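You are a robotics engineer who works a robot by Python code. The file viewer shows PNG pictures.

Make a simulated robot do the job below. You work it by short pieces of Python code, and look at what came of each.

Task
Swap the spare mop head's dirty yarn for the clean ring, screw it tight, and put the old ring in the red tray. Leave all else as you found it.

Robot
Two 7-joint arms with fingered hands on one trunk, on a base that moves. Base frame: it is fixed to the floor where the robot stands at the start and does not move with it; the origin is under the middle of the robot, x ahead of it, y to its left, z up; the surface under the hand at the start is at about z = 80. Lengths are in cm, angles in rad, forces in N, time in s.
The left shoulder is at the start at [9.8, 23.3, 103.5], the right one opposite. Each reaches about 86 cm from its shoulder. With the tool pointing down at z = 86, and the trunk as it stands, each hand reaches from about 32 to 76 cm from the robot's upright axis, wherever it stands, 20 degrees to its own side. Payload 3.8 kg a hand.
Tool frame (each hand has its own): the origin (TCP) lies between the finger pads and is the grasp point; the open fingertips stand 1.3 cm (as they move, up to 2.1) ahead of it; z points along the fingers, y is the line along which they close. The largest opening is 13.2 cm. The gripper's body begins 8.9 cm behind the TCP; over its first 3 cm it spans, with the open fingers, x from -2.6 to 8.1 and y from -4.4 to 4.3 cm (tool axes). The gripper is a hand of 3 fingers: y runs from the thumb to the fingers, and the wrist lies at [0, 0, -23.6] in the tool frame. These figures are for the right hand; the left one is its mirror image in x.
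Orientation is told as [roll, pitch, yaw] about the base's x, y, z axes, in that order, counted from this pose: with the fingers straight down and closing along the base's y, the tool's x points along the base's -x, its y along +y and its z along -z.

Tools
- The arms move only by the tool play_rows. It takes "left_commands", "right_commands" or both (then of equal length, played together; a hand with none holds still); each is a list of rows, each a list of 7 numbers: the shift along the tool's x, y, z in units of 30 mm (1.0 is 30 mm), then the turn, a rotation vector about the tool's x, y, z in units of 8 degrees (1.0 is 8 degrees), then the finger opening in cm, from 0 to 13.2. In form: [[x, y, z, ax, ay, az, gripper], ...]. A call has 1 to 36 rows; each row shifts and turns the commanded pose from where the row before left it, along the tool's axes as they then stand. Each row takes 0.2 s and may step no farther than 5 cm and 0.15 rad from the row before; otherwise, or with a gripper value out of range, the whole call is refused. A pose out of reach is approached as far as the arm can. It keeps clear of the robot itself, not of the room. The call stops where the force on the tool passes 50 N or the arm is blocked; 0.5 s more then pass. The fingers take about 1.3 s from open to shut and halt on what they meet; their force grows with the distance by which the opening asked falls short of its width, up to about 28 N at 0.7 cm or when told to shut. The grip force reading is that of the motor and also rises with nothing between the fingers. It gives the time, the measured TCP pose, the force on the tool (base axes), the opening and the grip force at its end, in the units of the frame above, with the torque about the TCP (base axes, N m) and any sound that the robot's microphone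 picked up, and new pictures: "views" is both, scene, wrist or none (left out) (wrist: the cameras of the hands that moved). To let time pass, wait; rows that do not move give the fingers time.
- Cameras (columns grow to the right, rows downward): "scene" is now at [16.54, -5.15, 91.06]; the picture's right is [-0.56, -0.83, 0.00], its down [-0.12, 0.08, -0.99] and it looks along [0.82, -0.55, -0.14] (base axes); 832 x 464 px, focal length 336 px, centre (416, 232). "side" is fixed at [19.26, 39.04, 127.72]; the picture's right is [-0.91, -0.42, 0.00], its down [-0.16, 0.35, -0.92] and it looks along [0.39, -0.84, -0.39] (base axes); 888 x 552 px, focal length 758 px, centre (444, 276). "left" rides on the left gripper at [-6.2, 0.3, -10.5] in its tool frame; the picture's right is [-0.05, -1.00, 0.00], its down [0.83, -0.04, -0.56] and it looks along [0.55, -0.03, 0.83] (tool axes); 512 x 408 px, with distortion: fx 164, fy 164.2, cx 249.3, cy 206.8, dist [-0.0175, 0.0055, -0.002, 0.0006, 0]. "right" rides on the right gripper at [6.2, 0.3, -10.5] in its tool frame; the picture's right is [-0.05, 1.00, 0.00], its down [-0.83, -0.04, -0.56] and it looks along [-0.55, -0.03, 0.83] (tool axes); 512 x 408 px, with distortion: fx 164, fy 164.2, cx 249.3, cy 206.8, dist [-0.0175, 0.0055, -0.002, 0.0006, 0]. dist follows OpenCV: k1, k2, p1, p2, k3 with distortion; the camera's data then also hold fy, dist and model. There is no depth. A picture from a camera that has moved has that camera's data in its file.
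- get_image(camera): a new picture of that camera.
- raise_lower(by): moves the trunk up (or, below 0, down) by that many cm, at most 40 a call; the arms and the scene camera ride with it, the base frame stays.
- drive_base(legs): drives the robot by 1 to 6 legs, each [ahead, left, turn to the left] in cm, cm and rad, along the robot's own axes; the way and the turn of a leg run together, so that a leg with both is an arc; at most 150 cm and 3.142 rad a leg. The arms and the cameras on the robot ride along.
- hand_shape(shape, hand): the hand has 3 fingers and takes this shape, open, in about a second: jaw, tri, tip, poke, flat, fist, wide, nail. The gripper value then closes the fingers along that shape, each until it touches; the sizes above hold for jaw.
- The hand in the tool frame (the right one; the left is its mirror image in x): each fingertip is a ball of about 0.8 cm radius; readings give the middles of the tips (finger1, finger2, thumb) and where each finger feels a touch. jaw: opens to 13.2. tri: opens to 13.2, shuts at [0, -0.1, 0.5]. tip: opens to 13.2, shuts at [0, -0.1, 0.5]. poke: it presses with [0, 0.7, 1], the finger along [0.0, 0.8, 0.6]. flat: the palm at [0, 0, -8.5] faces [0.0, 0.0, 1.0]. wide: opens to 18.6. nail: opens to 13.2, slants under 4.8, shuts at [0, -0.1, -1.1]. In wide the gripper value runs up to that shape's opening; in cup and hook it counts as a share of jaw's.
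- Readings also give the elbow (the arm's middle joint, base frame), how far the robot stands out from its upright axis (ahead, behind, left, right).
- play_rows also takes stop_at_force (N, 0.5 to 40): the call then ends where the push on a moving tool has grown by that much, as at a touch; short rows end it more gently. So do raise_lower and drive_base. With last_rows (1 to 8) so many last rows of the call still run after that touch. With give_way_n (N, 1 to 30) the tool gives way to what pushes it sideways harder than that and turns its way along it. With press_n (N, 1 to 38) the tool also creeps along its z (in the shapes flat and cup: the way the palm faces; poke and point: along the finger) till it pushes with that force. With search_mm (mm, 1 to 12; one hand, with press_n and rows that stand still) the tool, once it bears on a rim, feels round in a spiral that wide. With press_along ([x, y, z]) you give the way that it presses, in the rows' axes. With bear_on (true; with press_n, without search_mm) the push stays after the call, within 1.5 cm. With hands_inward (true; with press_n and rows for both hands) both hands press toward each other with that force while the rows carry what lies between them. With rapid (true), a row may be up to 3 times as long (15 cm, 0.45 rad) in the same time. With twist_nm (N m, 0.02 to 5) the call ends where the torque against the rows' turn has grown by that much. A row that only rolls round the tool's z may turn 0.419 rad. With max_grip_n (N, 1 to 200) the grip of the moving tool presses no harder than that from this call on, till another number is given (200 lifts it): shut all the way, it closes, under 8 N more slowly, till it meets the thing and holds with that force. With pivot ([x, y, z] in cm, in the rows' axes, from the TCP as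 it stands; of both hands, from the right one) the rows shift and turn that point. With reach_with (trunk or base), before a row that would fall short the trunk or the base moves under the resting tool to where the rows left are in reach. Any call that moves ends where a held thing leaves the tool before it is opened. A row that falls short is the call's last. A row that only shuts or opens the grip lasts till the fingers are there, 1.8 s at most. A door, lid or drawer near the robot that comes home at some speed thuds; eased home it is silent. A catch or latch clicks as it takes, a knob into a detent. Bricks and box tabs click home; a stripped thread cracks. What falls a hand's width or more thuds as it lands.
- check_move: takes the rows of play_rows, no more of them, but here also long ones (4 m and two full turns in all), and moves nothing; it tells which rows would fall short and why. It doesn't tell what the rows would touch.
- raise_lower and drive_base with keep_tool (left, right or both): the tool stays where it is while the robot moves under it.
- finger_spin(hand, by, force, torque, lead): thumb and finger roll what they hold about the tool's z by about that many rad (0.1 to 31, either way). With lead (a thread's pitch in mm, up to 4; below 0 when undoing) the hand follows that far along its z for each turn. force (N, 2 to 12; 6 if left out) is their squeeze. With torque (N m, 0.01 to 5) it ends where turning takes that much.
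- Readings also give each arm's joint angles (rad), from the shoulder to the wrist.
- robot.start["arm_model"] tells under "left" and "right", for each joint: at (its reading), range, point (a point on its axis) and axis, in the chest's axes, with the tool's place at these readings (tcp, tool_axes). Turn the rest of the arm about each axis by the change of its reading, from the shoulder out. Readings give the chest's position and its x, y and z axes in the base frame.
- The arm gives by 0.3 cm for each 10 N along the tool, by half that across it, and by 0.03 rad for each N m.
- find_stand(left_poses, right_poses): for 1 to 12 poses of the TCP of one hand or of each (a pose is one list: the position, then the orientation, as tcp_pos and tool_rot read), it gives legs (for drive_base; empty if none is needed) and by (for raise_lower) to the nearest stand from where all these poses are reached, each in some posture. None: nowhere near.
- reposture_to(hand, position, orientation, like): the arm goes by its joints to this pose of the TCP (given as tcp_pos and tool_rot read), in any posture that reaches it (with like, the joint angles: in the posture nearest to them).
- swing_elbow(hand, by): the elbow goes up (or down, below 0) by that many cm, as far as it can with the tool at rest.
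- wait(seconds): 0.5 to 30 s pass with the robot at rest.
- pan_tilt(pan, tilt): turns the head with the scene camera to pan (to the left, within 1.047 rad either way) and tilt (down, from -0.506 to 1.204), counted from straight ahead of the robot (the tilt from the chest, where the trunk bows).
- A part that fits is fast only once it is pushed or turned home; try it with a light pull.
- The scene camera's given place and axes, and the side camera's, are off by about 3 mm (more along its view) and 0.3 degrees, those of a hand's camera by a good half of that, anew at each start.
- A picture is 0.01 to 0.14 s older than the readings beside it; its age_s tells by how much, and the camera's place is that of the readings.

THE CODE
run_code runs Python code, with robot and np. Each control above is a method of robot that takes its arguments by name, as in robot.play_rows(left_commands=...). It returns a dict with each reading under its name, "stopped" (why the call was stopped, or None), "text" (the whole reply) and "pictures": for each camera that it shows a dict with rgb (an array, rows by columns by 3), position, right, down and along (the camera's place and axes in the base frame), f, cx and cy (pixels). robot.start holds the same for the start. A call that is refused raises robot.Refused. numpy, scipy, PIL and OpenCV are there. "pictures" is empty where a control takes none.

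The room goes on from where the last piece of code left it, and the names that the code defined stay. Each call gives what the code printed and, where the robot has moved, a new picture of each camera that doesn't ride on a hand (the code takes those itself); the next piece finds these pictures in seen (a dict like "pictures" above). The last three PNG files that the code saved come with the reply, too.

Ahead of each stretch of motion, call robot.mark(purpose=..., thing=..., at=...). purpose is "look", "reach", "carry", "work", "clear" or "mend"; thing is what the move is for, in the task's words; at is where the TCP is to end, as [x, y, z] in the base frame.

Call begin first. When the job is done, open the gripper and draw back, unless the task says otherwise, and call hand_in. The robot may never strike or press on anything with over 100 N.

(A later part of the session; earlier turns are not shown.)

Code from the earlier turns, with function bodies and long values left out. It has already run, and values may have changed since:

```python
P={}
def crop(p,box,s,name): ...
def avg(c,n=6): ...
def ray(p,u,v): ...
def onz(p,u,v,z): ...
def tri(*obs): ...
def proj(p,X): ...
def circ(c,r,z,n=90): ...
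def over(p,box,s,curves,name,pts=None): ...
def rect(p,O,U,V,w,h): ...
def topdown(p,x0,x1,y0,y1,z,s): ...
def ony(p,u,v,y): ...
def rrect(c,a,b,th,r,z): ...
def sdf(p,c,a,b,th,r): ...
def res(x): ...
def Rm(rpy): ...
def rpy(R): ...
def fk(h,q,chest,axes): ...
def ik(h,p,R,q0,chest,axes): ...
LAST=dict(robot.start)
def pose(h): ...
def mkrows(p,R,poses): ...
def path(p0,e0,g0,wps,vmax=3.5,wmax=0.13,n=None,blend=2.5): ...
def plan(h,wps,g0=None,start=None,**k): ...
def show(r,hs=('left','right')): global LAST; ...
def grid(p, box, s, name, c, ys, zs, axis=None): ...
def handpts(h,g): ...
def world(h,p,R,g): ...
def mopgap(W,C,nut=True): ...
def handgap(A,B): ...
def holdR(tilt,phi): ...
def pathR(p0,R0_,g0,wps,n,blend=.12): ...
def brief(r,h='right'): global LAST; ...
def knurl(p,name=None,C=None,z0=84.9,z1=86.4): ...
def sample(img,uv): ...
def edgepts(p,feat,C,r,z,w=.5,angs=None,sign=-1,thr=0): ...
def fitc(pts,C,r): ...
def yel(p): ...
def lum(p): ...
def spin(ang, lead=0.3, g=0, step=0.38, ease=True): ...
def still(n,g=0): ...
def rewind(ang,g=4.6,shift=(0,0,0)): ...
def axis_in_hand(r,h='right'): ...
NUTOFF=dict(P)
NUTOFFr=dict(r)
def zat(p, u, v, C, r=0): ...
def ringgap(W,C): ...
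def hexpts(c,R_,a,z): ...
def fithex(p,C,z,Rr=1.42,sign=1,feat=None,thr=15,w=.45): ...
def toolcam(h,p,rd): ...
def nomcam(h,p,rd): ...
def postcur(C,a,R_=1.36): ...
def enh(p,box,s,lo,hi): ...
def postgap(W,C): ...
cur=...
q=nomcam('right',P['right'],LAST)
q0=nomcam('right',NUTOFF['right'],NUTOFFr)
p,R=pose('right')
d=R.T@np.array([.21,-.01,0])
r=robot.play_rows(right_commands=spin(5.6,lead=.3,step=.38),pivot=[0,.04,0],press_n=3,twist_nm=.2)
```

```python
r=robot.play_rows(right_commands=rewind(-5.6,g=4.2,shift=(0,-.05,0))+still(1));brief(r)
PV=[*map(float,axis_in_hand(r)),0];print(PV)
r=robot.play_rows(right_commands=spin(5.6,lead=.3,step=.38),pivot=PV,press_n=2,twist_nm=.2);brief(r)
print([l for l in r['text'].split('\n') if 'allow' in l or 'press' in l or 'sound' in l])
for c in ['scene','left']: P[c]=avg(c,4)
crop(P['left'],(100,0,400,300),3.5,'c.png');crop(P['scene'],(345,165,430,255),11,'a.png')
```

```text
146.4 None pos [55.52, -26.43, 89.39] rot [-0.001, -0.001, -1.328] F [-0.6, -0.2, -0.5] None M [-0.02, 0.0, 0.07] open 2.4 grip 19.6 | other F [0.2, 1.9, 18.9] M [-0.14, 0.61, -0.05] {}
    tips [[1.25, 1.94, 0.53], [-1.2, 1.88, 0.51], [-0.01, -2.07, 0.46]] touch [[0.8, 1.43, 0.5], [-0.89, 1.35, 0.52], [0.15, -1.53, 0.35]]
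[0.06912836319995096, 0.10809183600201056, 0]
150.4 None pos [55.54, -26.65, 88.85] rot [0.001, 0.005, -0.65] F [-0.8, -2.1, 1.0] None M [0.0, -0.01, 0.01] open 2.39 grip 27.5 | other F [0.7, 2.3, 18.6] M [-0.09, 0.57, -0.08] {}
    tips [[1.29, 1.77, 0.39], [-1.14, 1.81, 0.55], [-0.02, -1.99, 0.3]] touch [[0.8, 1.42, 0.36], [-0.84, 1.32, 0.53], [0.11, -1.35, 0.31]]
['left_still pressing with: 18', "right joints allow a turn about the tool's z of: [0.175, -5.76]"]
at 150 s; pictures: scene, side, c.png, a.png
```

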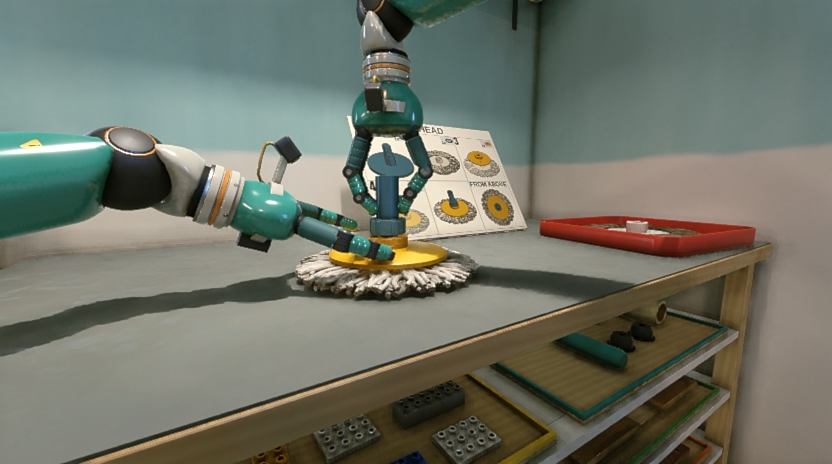

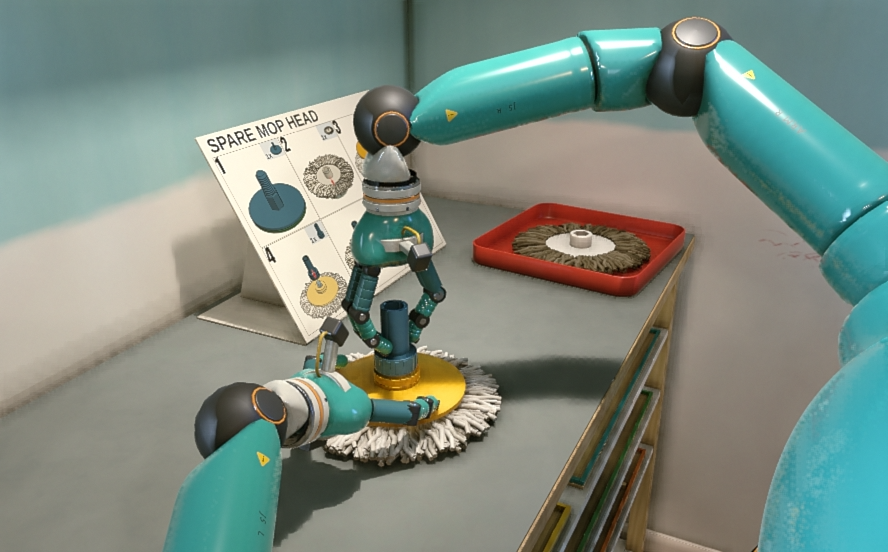

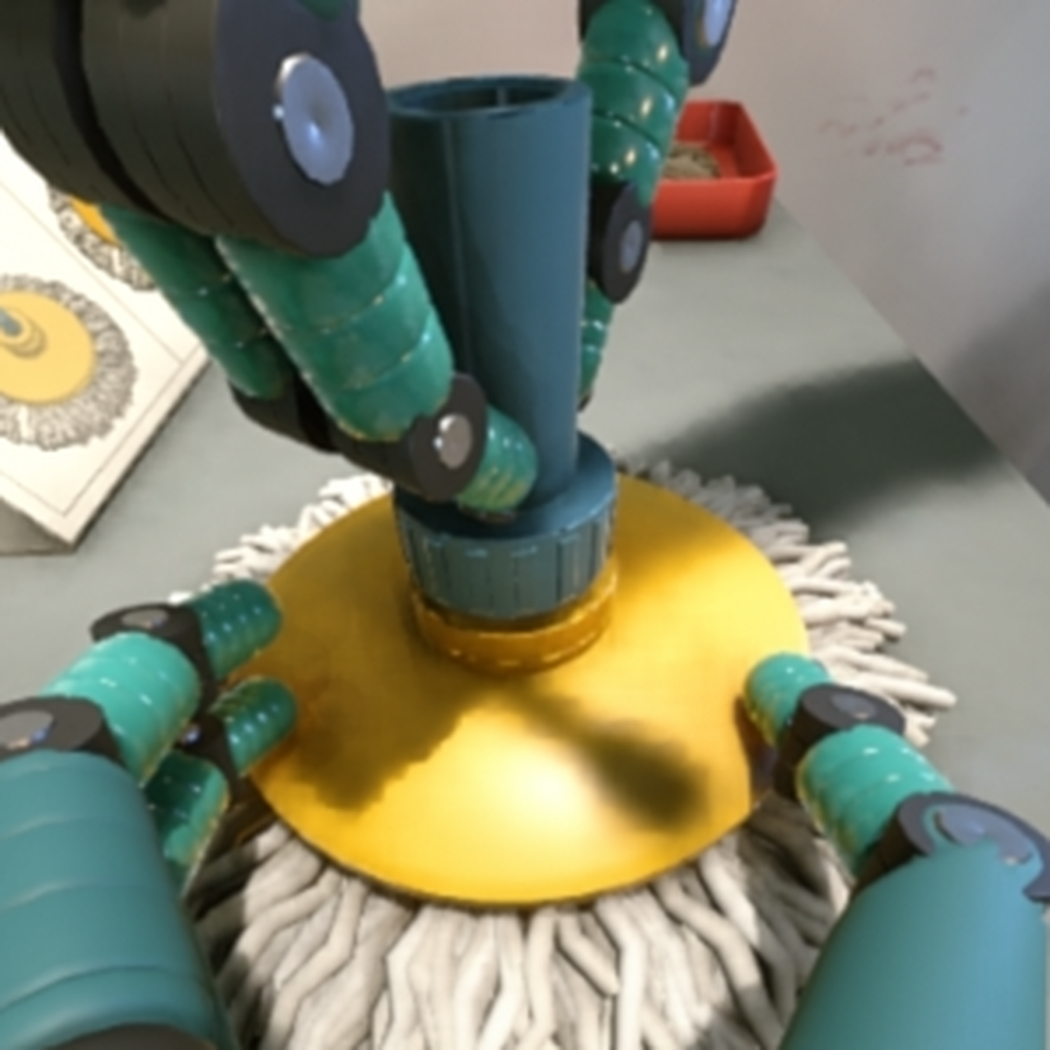

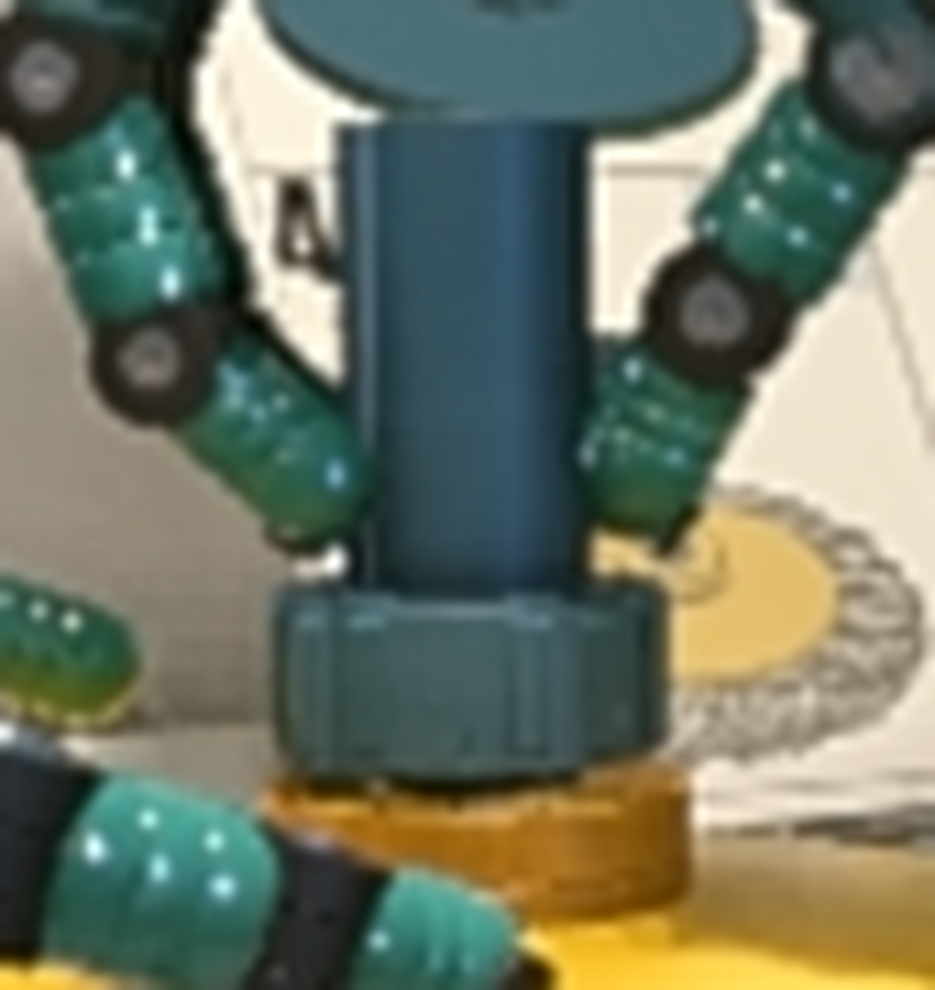

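```python
r=robot.play_rows(right_commands=rewind(-5.6,g=4.2,shift=(.03,.05,-.1))+still(1));brief(r)
PV=[*map(float,axis_in_hand(r)),0];print(PV)
r=robot.play_rows(right_commands=spin(5.6,lead=.3,step=.38),pivot=PV,press_n=2,twist_nm=.2);brief(r)
print([l for l in r['text'].split('\n') if 'allow' in l or 'press' in l or 'sound' in l])
for c in ['scene','left']: P[c]=avg(c,4)
crop(P['left'],(100,0,400,300),3.5,'c.png');crop(P['scene'],(345,165,430,255),11,'a.png')
```

```text
156.1 None pos [55.62, -26.53, 89.04] rot [0.005, 0.0, -1.331] F [-1.4, -0.6, 0.4] None M [0.05, -0.03, -0.1] open 2.24 grip 27.8 | other F [-0.4, 1.1, 19.2] M [-0.12, 0.53, 0.02] {}
    tips [[1.22, 1.82, 0.49], [-1.14, 1.81, 0.55], [0.05, -2.06, 0.46]] touch [[0.81, 1.4, 0.53], [-0.78, 1.48, 0.48], [-0.09, -1.52, 0.46]]
[0.04744841499819602, 0.057174060425801775, 0]
160.0 None pos [55.65, -26.43, 88.57] rot [-0.002, 0.002, -0.648] F [-3.2, -2.6, 0.7] None M [0.06, -0.06, 0.03] open 2.27 grip 28.2 | other F [-0.9, 1.5, 16.4] M [-0.13, 0.48, -0.02] {}
    tips [[1.19, 1.69, 0.54], [-1.14, 1.81, 0.55], [0.03, -1.97, 0.4]] touch [[0.92, 1.25, 0.51], [-0.88, 1.32, 0.56], [-0.05, -1.49, 0.36]]
['left_still pressing with: 18', "right joints allow a turn about the tool's z of: [0.175, -5.76]"]
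at 160 s; pictures: scene, side, c.png, a.png
```

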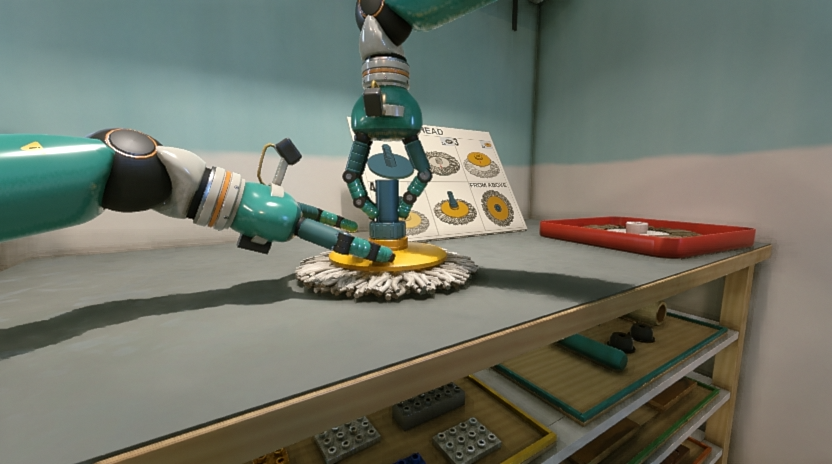

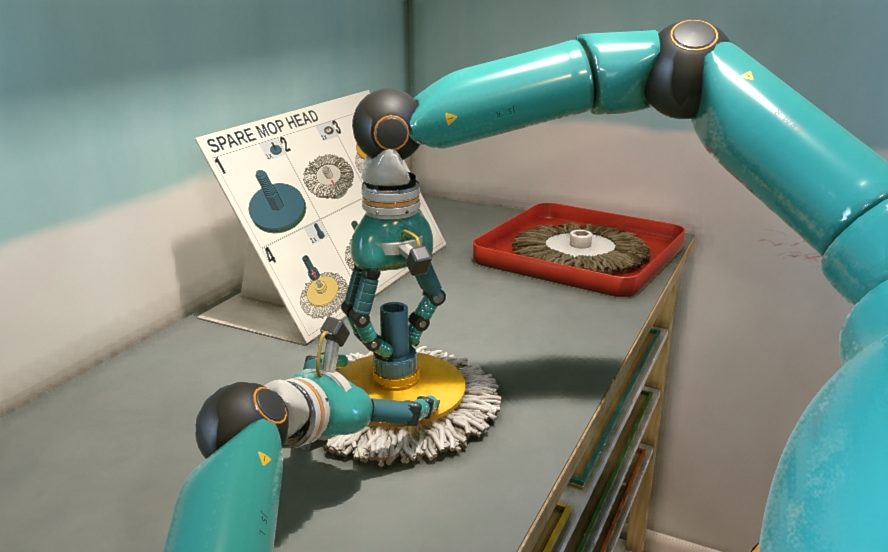

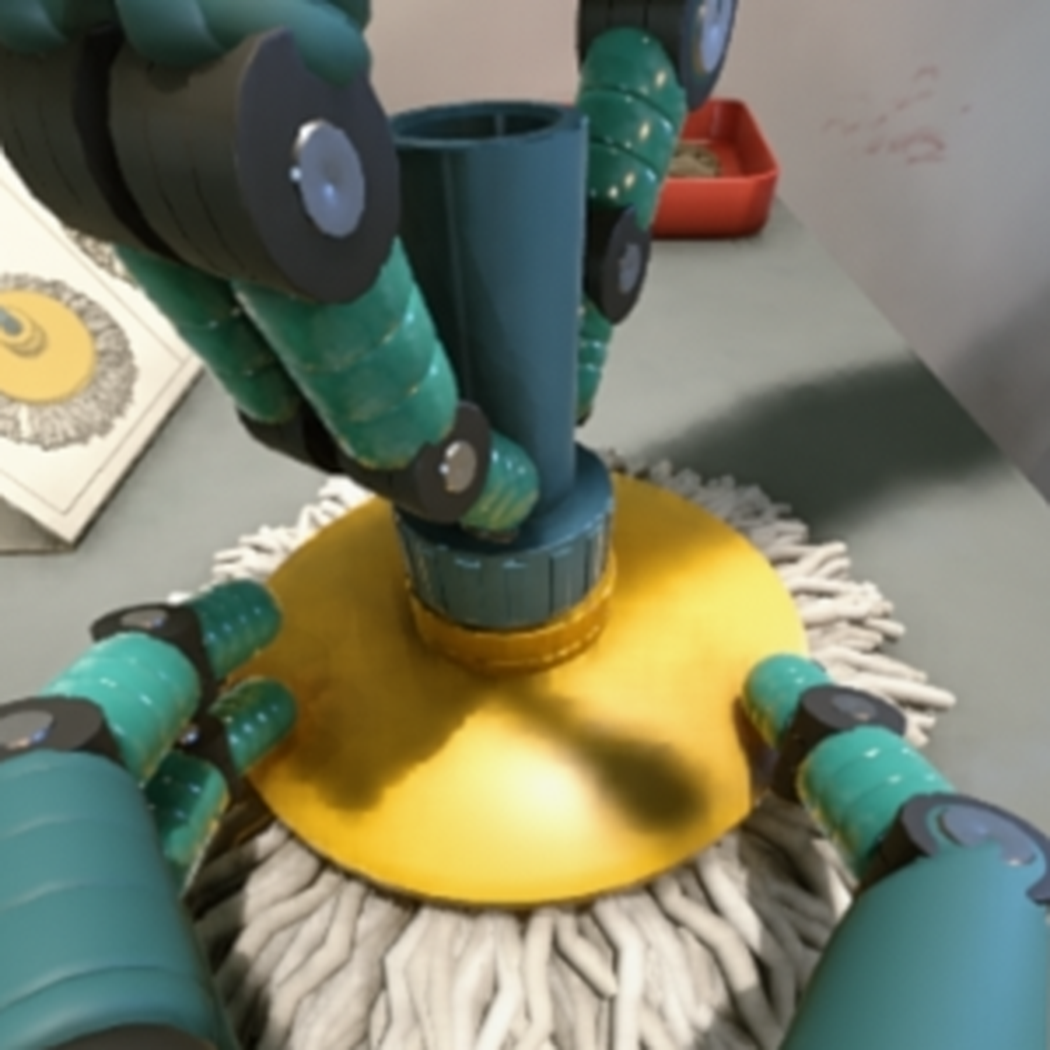

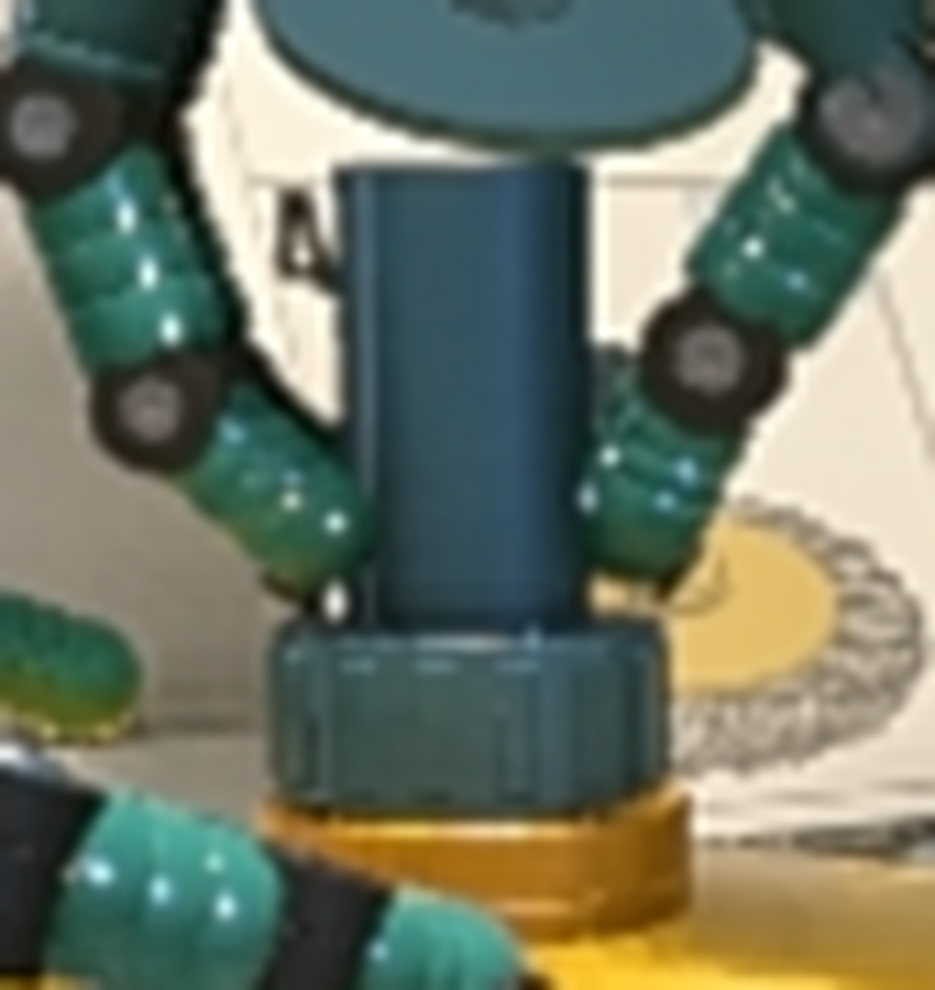

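```python
robot.mark(purpose='work',thing="screw the socket nut tight",at=[55.55,-26.5,88.7])
p,R=pose('right');d=R.T@np.array([-.08,-.06,.2])
r=robot.play_rows(right_commands=rewind(-4.2,g=4.2,shift=d)+still(2));brief(r)
PV=[*map(float,axis_in_hand(r)),0];print(PV)
Y0=r['right_tool_rot'][2]
rows=spin(1.2,lead=.3,step=.3)+spin(2.4,lead=.3,step=.1,ease=False)
r=robot.play_rows(right_commands=rows,pivot=PV,twist_nm=.2);brief(r)
print('turned',(Y0-r['right_tool_rot'][2])%(2*np.pi),[l for l in r['text'].split('\n') if 'allow' in l or 'press' in l or 'sound' in l])
for c in ['scene','left']: P[c]=avg(c,4)
T1=dict(P)
crop(P['left'],(100,0,400,300),3.5,'c.png');crop(P['scene'],(345,165,430,255),11,'a.png')
```

```text
165.5 None pos [55.72, -26.55, 88.63] rot [0.001, 0.004, -2.729] F [0.1, 0.4, 0.5] [0.08, -0.46, 0.33] M [-0.02, -0.02, -0.05] open 2.32 grip 22.3 | other F [0.5, 1.1, 17.7] M [-0.1, 0.58, -0.08] {}
    tips [[1.19, 1.69, 0.54], [-1.23, 1.61, 0.46], [-0.01, -2.28, 0.43]] touch [[0.97, 1.11, 0.5], [-0.84, 1.19, 0.51], [-0.08, -1.63, 0.39]]
[0.038789662930798684, -0.12838730365666454, 0]
170.7 stopped in row 22 (right hand): the torque grew by the amount asked; the commanded pose is now the measured one pos [55.77, -26.24, 89.81] rot [0.001, -0.012, 0.876] F [3.7, -2.7, 4.6] None M [0.01, 0.03, 0.0] open 2.19 grip 28.3 | other F [0.7, 0.8, 12.9] M [0.51, 0.14, -0.06] {}
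    tips [[1.22, 1.24, 0.43], [-1.17, 1.23, 0.4], [0.03, -1.86, 0.23]] touch [[0.9, 1.02, 0.71], [-0.92, 1.08, 0.68], [-0.04, -1.62, 0.15]]
turned 2.6781853071795862 ['left_still pressing with: 18', "right joints allow a turn about the tool's z of: [1.571, -4.363]"]
at 173 s; pictures: scene, side, c.png, a.png
```

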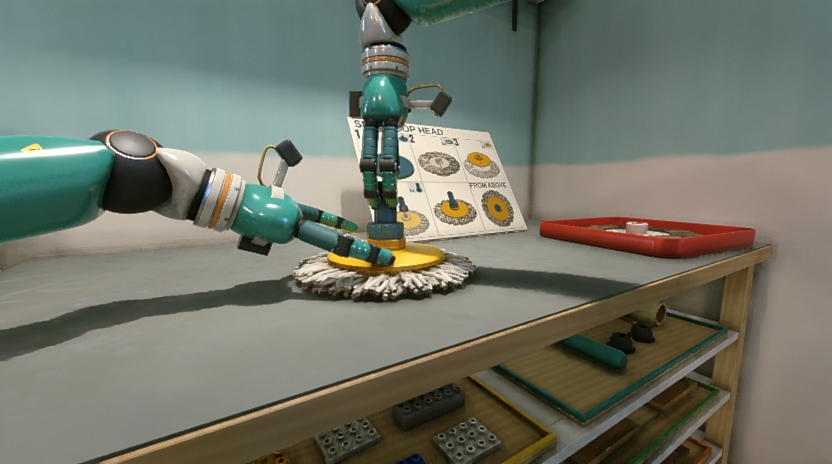

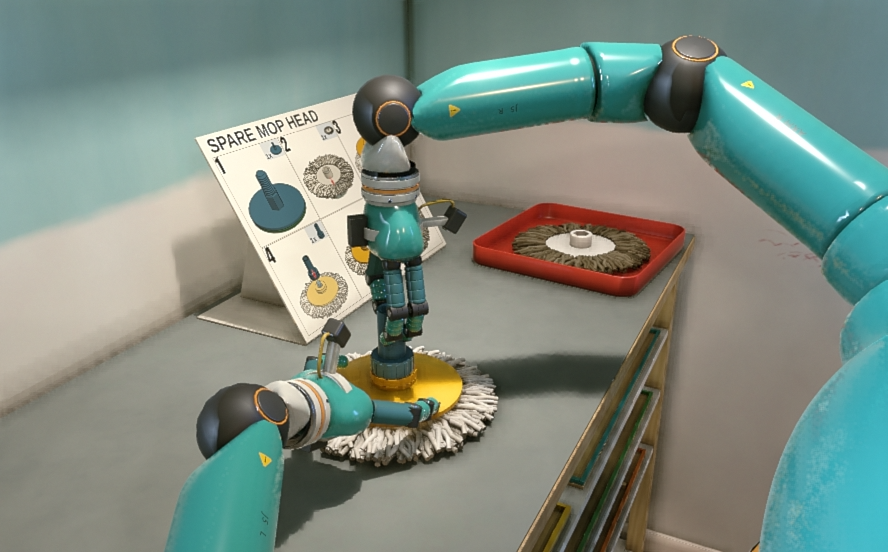

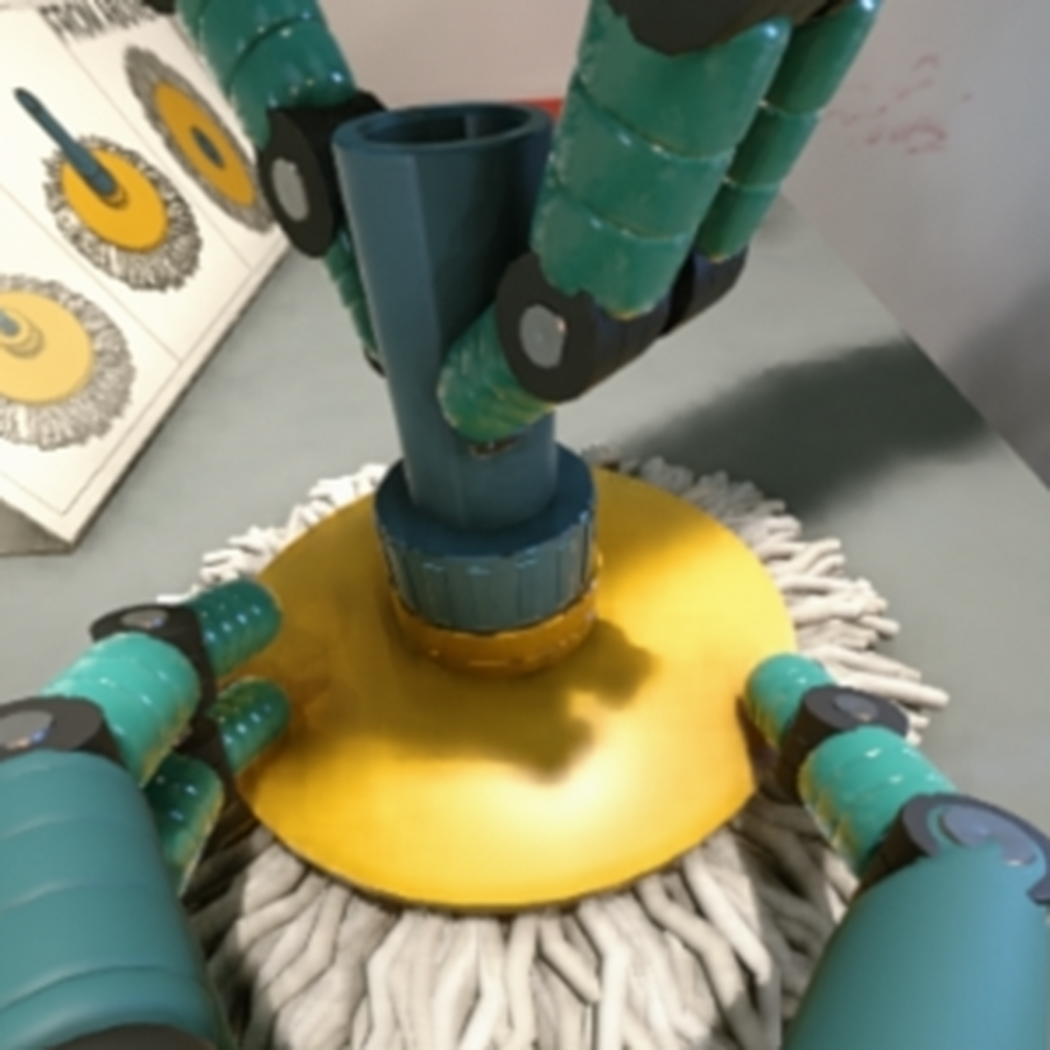

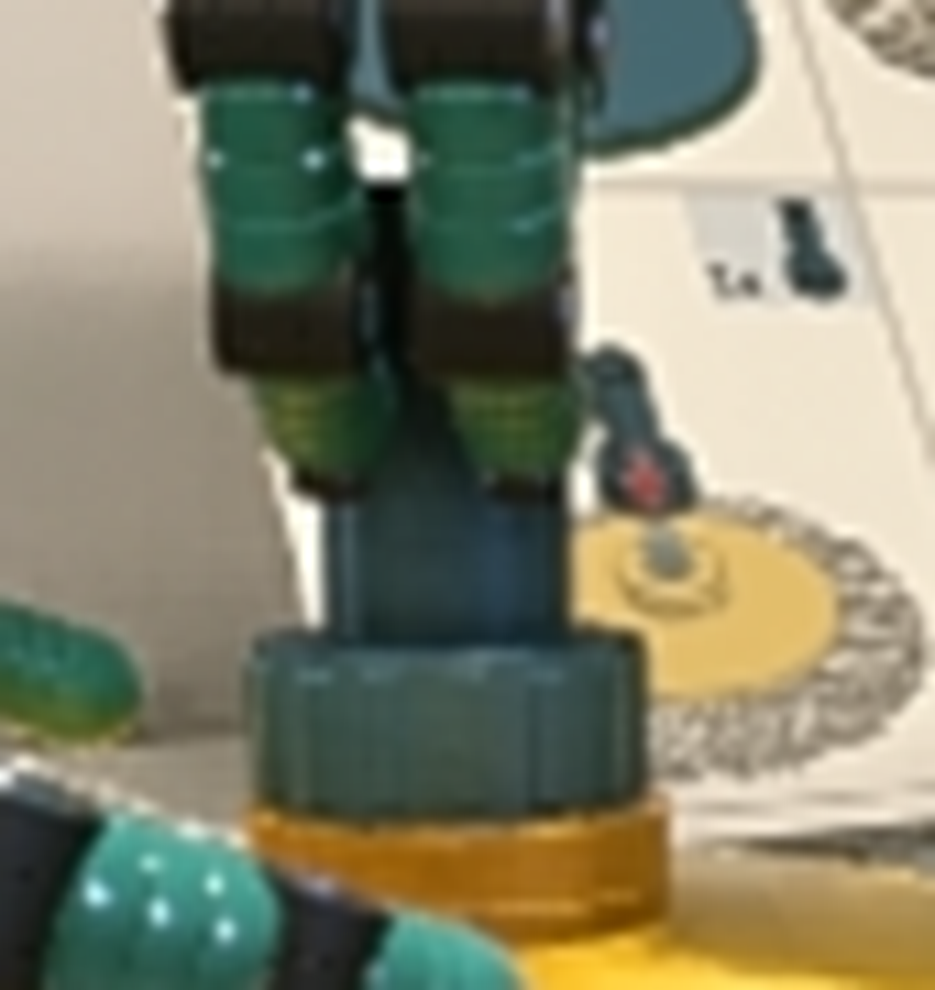

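```python
print(r['text'])
r=robot.wait(seconds=.6);show(r)
for c in ['scene','left','right','side']: P[c]=avg(c,3)
crop(P['left'],(100,0,400,300),3.5,'c.png');crop(P['scene'],(230,130,490,310),5,'a.png');crop(P['right'],(100,60,400,300),3.5,'b.png')
```

```text
time: 170.7
left_tcp_pos: [55.46, -22.51, 84.44]
left_tool_rot: [0.252, -1.193, -1.841]
left_force: [0.7, 0.8, 12.9]
left_still pressing with: 18
left_moment: [0.51, 0.14, -0.06]
left_opening: 10.05
left_grasp_force: 0.1
left_shape: jaw
left_fingertips: [[-1.2, 5.84, 0.59], [1.16, 6.01, 0.52], [0.03, -5.83, 0.44]]
left_touch: [-, [1.64, 6.31, 1.28], [0.51, -6.42, 1.19]]
left_joint angles: [1.597, 0.403, -0.853, 1.3, -1.395, 0.75, -2.461]
left_elbow: [38.85, 24.1, 89.11]
right_tcp_pos: [55.77, -26.24, 89.81]
right_tool_rot: [0.001, -0.012, 0.876]
right_force: [3.7, -2.7, 4.6]
right_moment: [0.01, 0.03, 0.0]
right_opening: 2.19
right_grasp_force: 28.3
right_shape: jaw
right_fingertips: [[1.22, 1.24, 0.43], [-1.17, 1.23, 0.4], [0.03, -1.86, 0.23]]
right_touch: [[0.9, 1.02, 0.71], [-0.92, 1.08, 0.68], [-0.04, -1.62, 0.15]]
right_joint angles: [-0.663, 2.541, 1.251, 1.412, -1.115, 1.442, 1.312]
right_elbow: [30.09, -41.74, 115.6]
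right joints allow a turn about the tool's z of: [1.571, -4.363]
trunk travel left (down, up): [-33.1, 15.1]
robot x, y, heading: [0.28, -0.5, -0.003]
stands out: [63.2, 28.3, 31.7, 49.5]
chest position: [4.81, -0.06, 103.0]
chest axes: [[0.862, -0.0003, -0.5069], [0.0, 1.0, -0.0006], [0.5069, 0.0005, 0.862]]
head pan, tilt: [-0.59, 0.141]
stopped in row 22 (right hand): the torque grew by the amount asked; the commanded pose is now the measured one
t 175.7 stopped: None
   left_tcp_pos: [55.46, -22.54, 84.43]
   left_tool_rot: [0.262, -1.192, -1.849]
   left_force: [0.0, -0.1, 14.0]
   left_mean force: [-0.83, 2.33, 17.28]
   left_still pressing with: 18
   left_moment: [0.53, 0.11, -0.04]
   left_opening: 10.06
   left_grasp_force: 0.1
   left_fingertips: [[-1.2, 5.84, 0.59], [1.16, 6.01, 0.52], [0.03, -5.83, 0.44]]
   left_touch: [-, [1.57, 6.32, 1.32], [0.47, -6.39, 1.17]]
   left_joint angles: [1.597, 0.401, -0.855, 1.299, -1.395, 0.75, -2.463]
   right_tcp_pos: [55.71, -26.22, 89.98]
   right_tool_rot: [-0.001, -0.014, 0.878]
   right_force: [3.4, -2.6, 5.5]
   right_mean force: [2.67, -3.26, 11.27]
   right_moment: [0.03, 0.02, 0.01]
   right_opening: 2.19
   right_grasp_force: 27.9
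   right_fingertips: [[1.17, 1.21, 0.34], [-1.17, 1.23, 0.4], [-0.05, -2.04, 0.23]]
   right_touch: [[0.84, 0.98, 0.72], [-0.91, 1.1, 0.72], [0.03, -1.66, 0.23]]
   right_joint angles: [-0.661, 2.541, 1.253, 1.412, -1.115, 1.442, 1.312]
   robot x, y, heading: [0.28, -0.5, -0.003]
   chest position: [4.81, -0.06, 103.0]
at 178 s; pictures: scene, side, c.png, a.png, b.png
```

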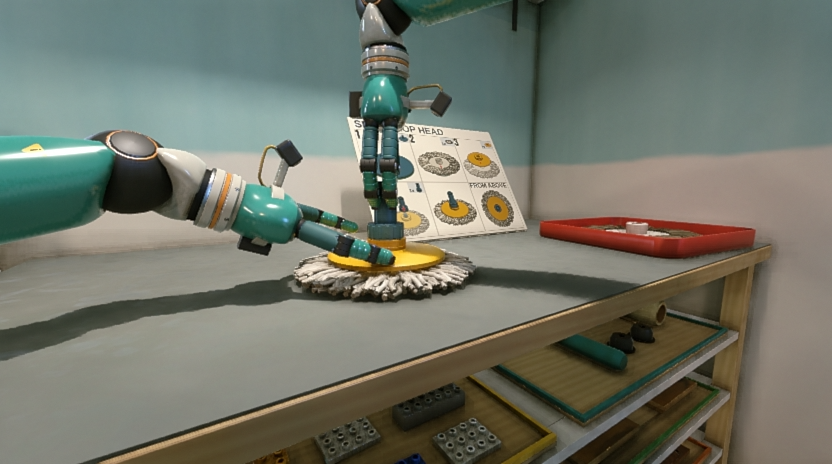

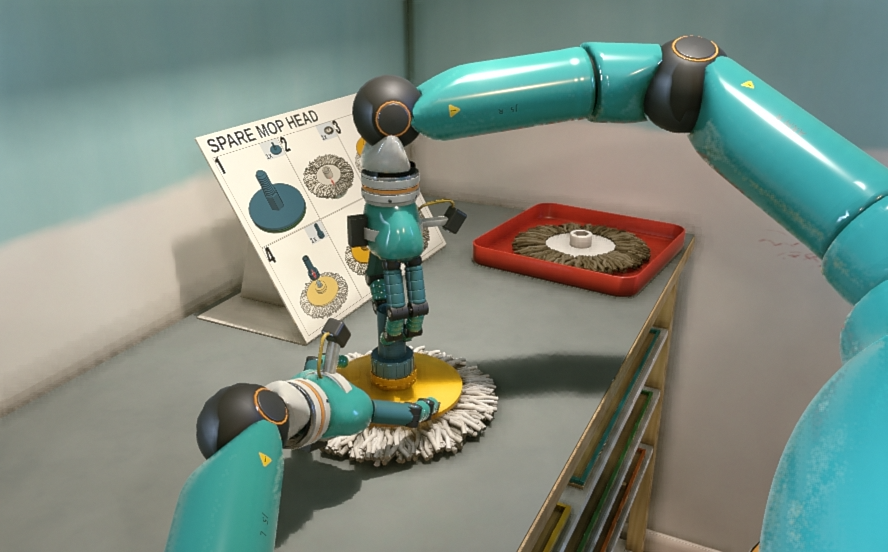

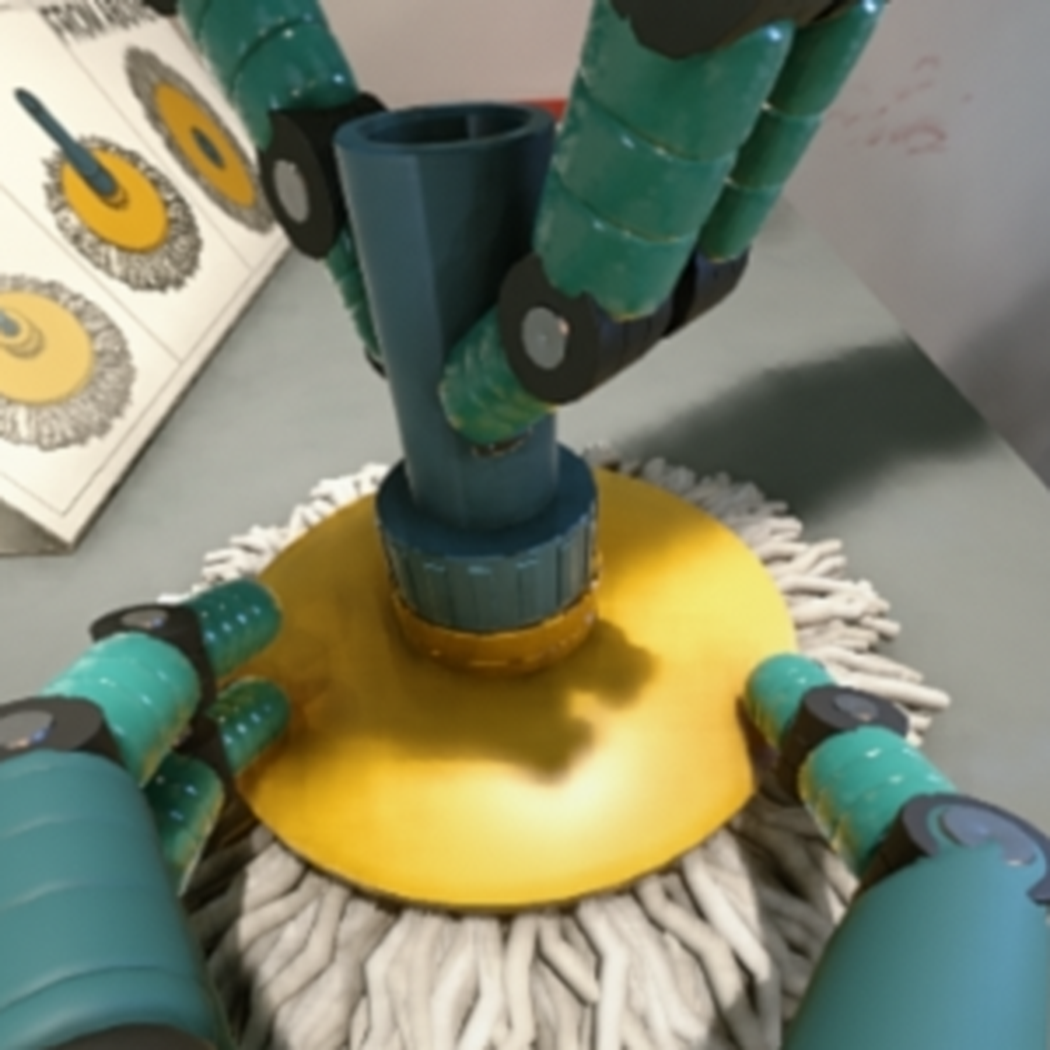

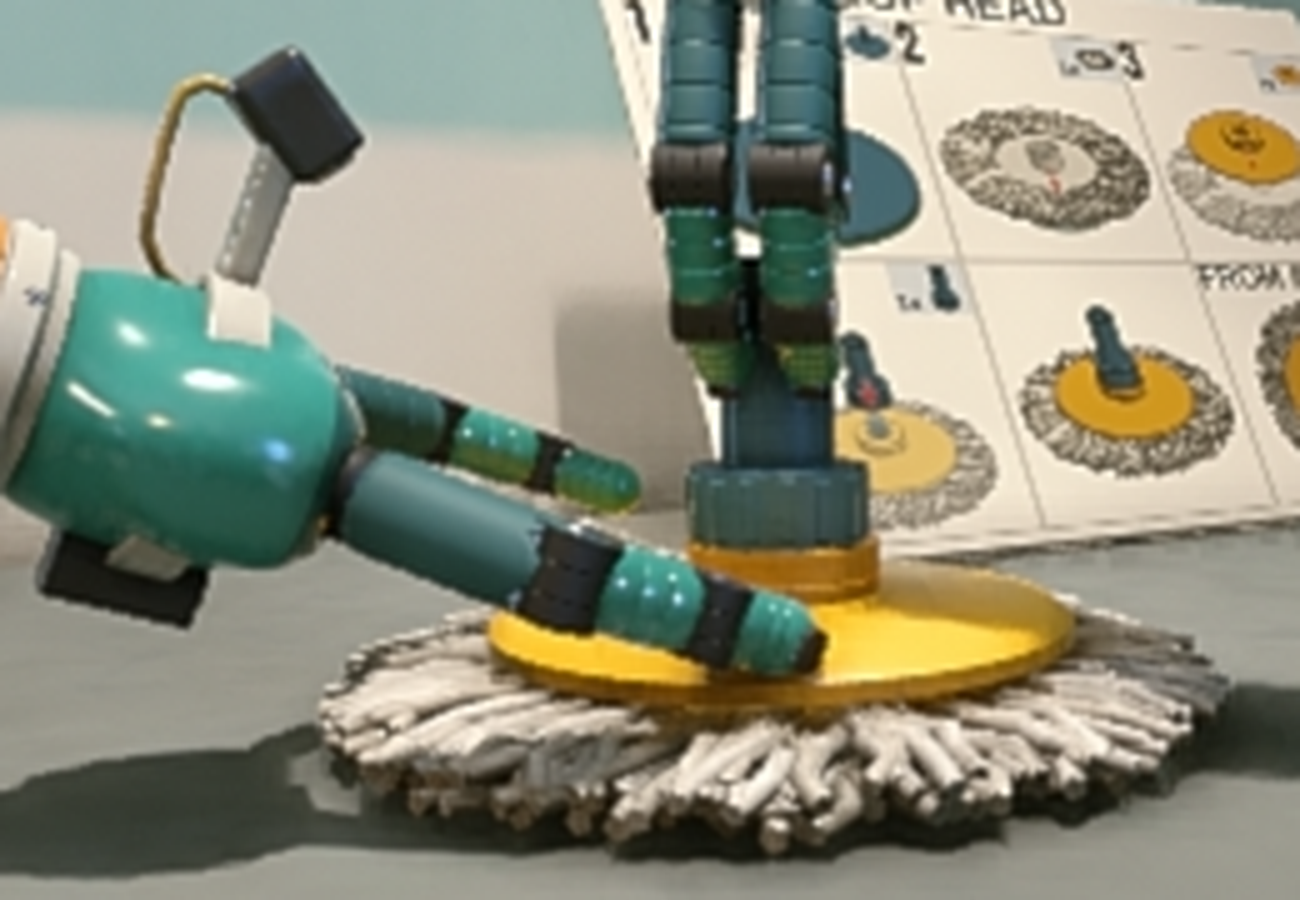

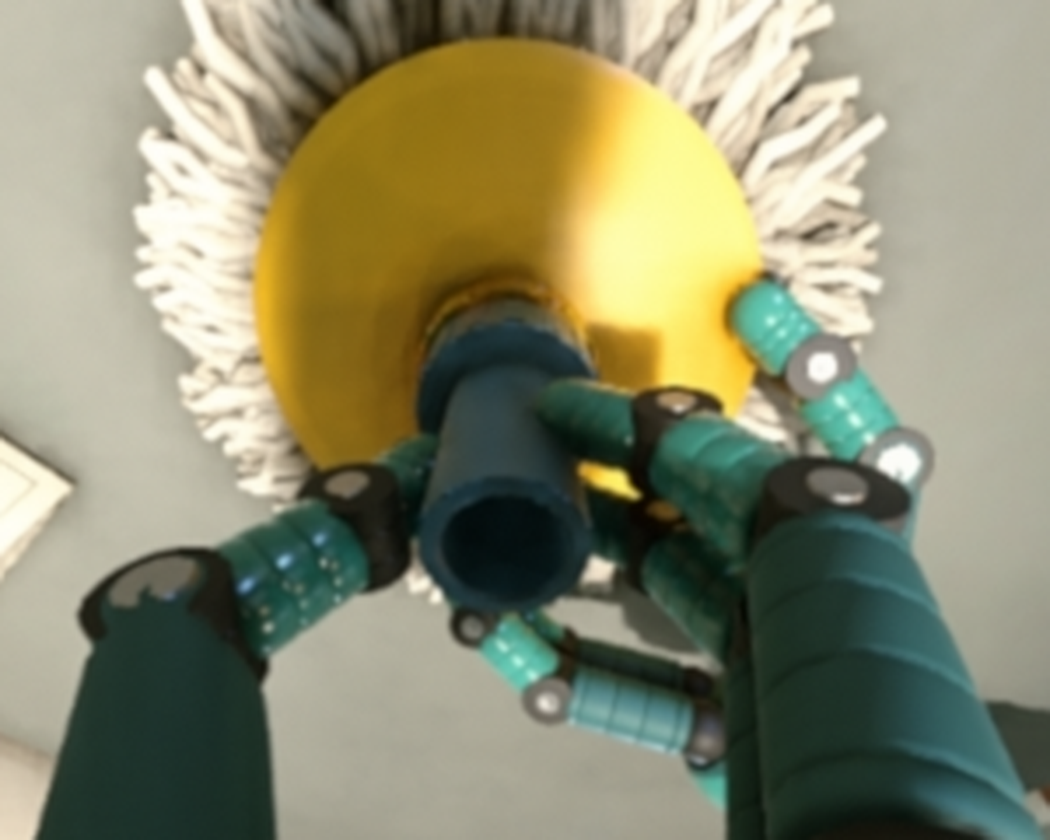

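```python
robot.mark(purpose='mend',thing="let go of the socket nut to grip it squarely again",at=[55.75,-26.25,89.9])
r=robot.play_rows(right_commands=still(3,4.4));show(r)
for c in ['scene','left','right','side']: P[c]=avg(c,3)
q=nomcam('right',P['right'],LAST);zt=r['right_tcp_pos'][2]-92.1
c=fitc(edgepts(q,lum(q),[0,-.2],1.15,zt,w=.3,sign=1,thr=3),[0,-.2],1.15);print(c)
over(q,(150,110,350,270),5,[circ([0,0],1.55,zt),circ(c[0],c[0][2],zt)],'b.png')
crop(P['left'],(100,0,400,300),3.5,'c.png');crop(P['scene'],(230,130,490,310),5,'a.png')
```

```text
t 180.1 stopped: None
   left_tcp_pos: [55.39, -22.7, 84.21]
   left_tool_rot: [0.367, -1.178, -1.955]
   left_force: [-5.8, 4.4, 20.9]
   left_mean force: [-2.22, 1.61, 15.73]
   left_still pressing with: 18
   left_moment: [-0.82, -1.64, -0.17]
   left_opening: 10.07
   left_grasp_force: 0.0
   left_fingertips: [[-1.2, 5.84, 0.59], [1.16, 6.01, 0.52], [-0.02, -6.01, 0.43]]
   left_joint angles: [1.59, 0.401, -0.86, 1.311, -1.414, 0.737, -2.491]
   right_tcp_pos: [55.76, -26.22, 90.03]
   right_tool_rot: [-0.004, -0.015, 0.878]
   right_force: [4.7, -0.9, 2.2]
   right_mean force: [2.39, -0.94, 4.32]
   right_moment: [-0.08, -0.19, 0.06]
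   right_opening: 4.59
   right_grasp_force: 0.1
   right_fingertips: [[1.28, 2.91, 0.51], [-1.2, 3.04, 0.44], [0.0, -3.37, 0.42]]
   right_joint angles: [-0.658, 2.539, 1.25, 1.414, -1.117, 1.44, 1.312]
   right joints allow a turn about the tool's z of: [1.571, -4.363]
   robot x, y, heading: [0.28, -0.5, -0.003]
   chest position: [4.85, -0.07, 103.0]
(array([-0.178, -0.323,  1.11 ]), 49, np.float64(0.082195732760594))
at 180 s; pictures: scene, side, b.png, c.png, a.png
```

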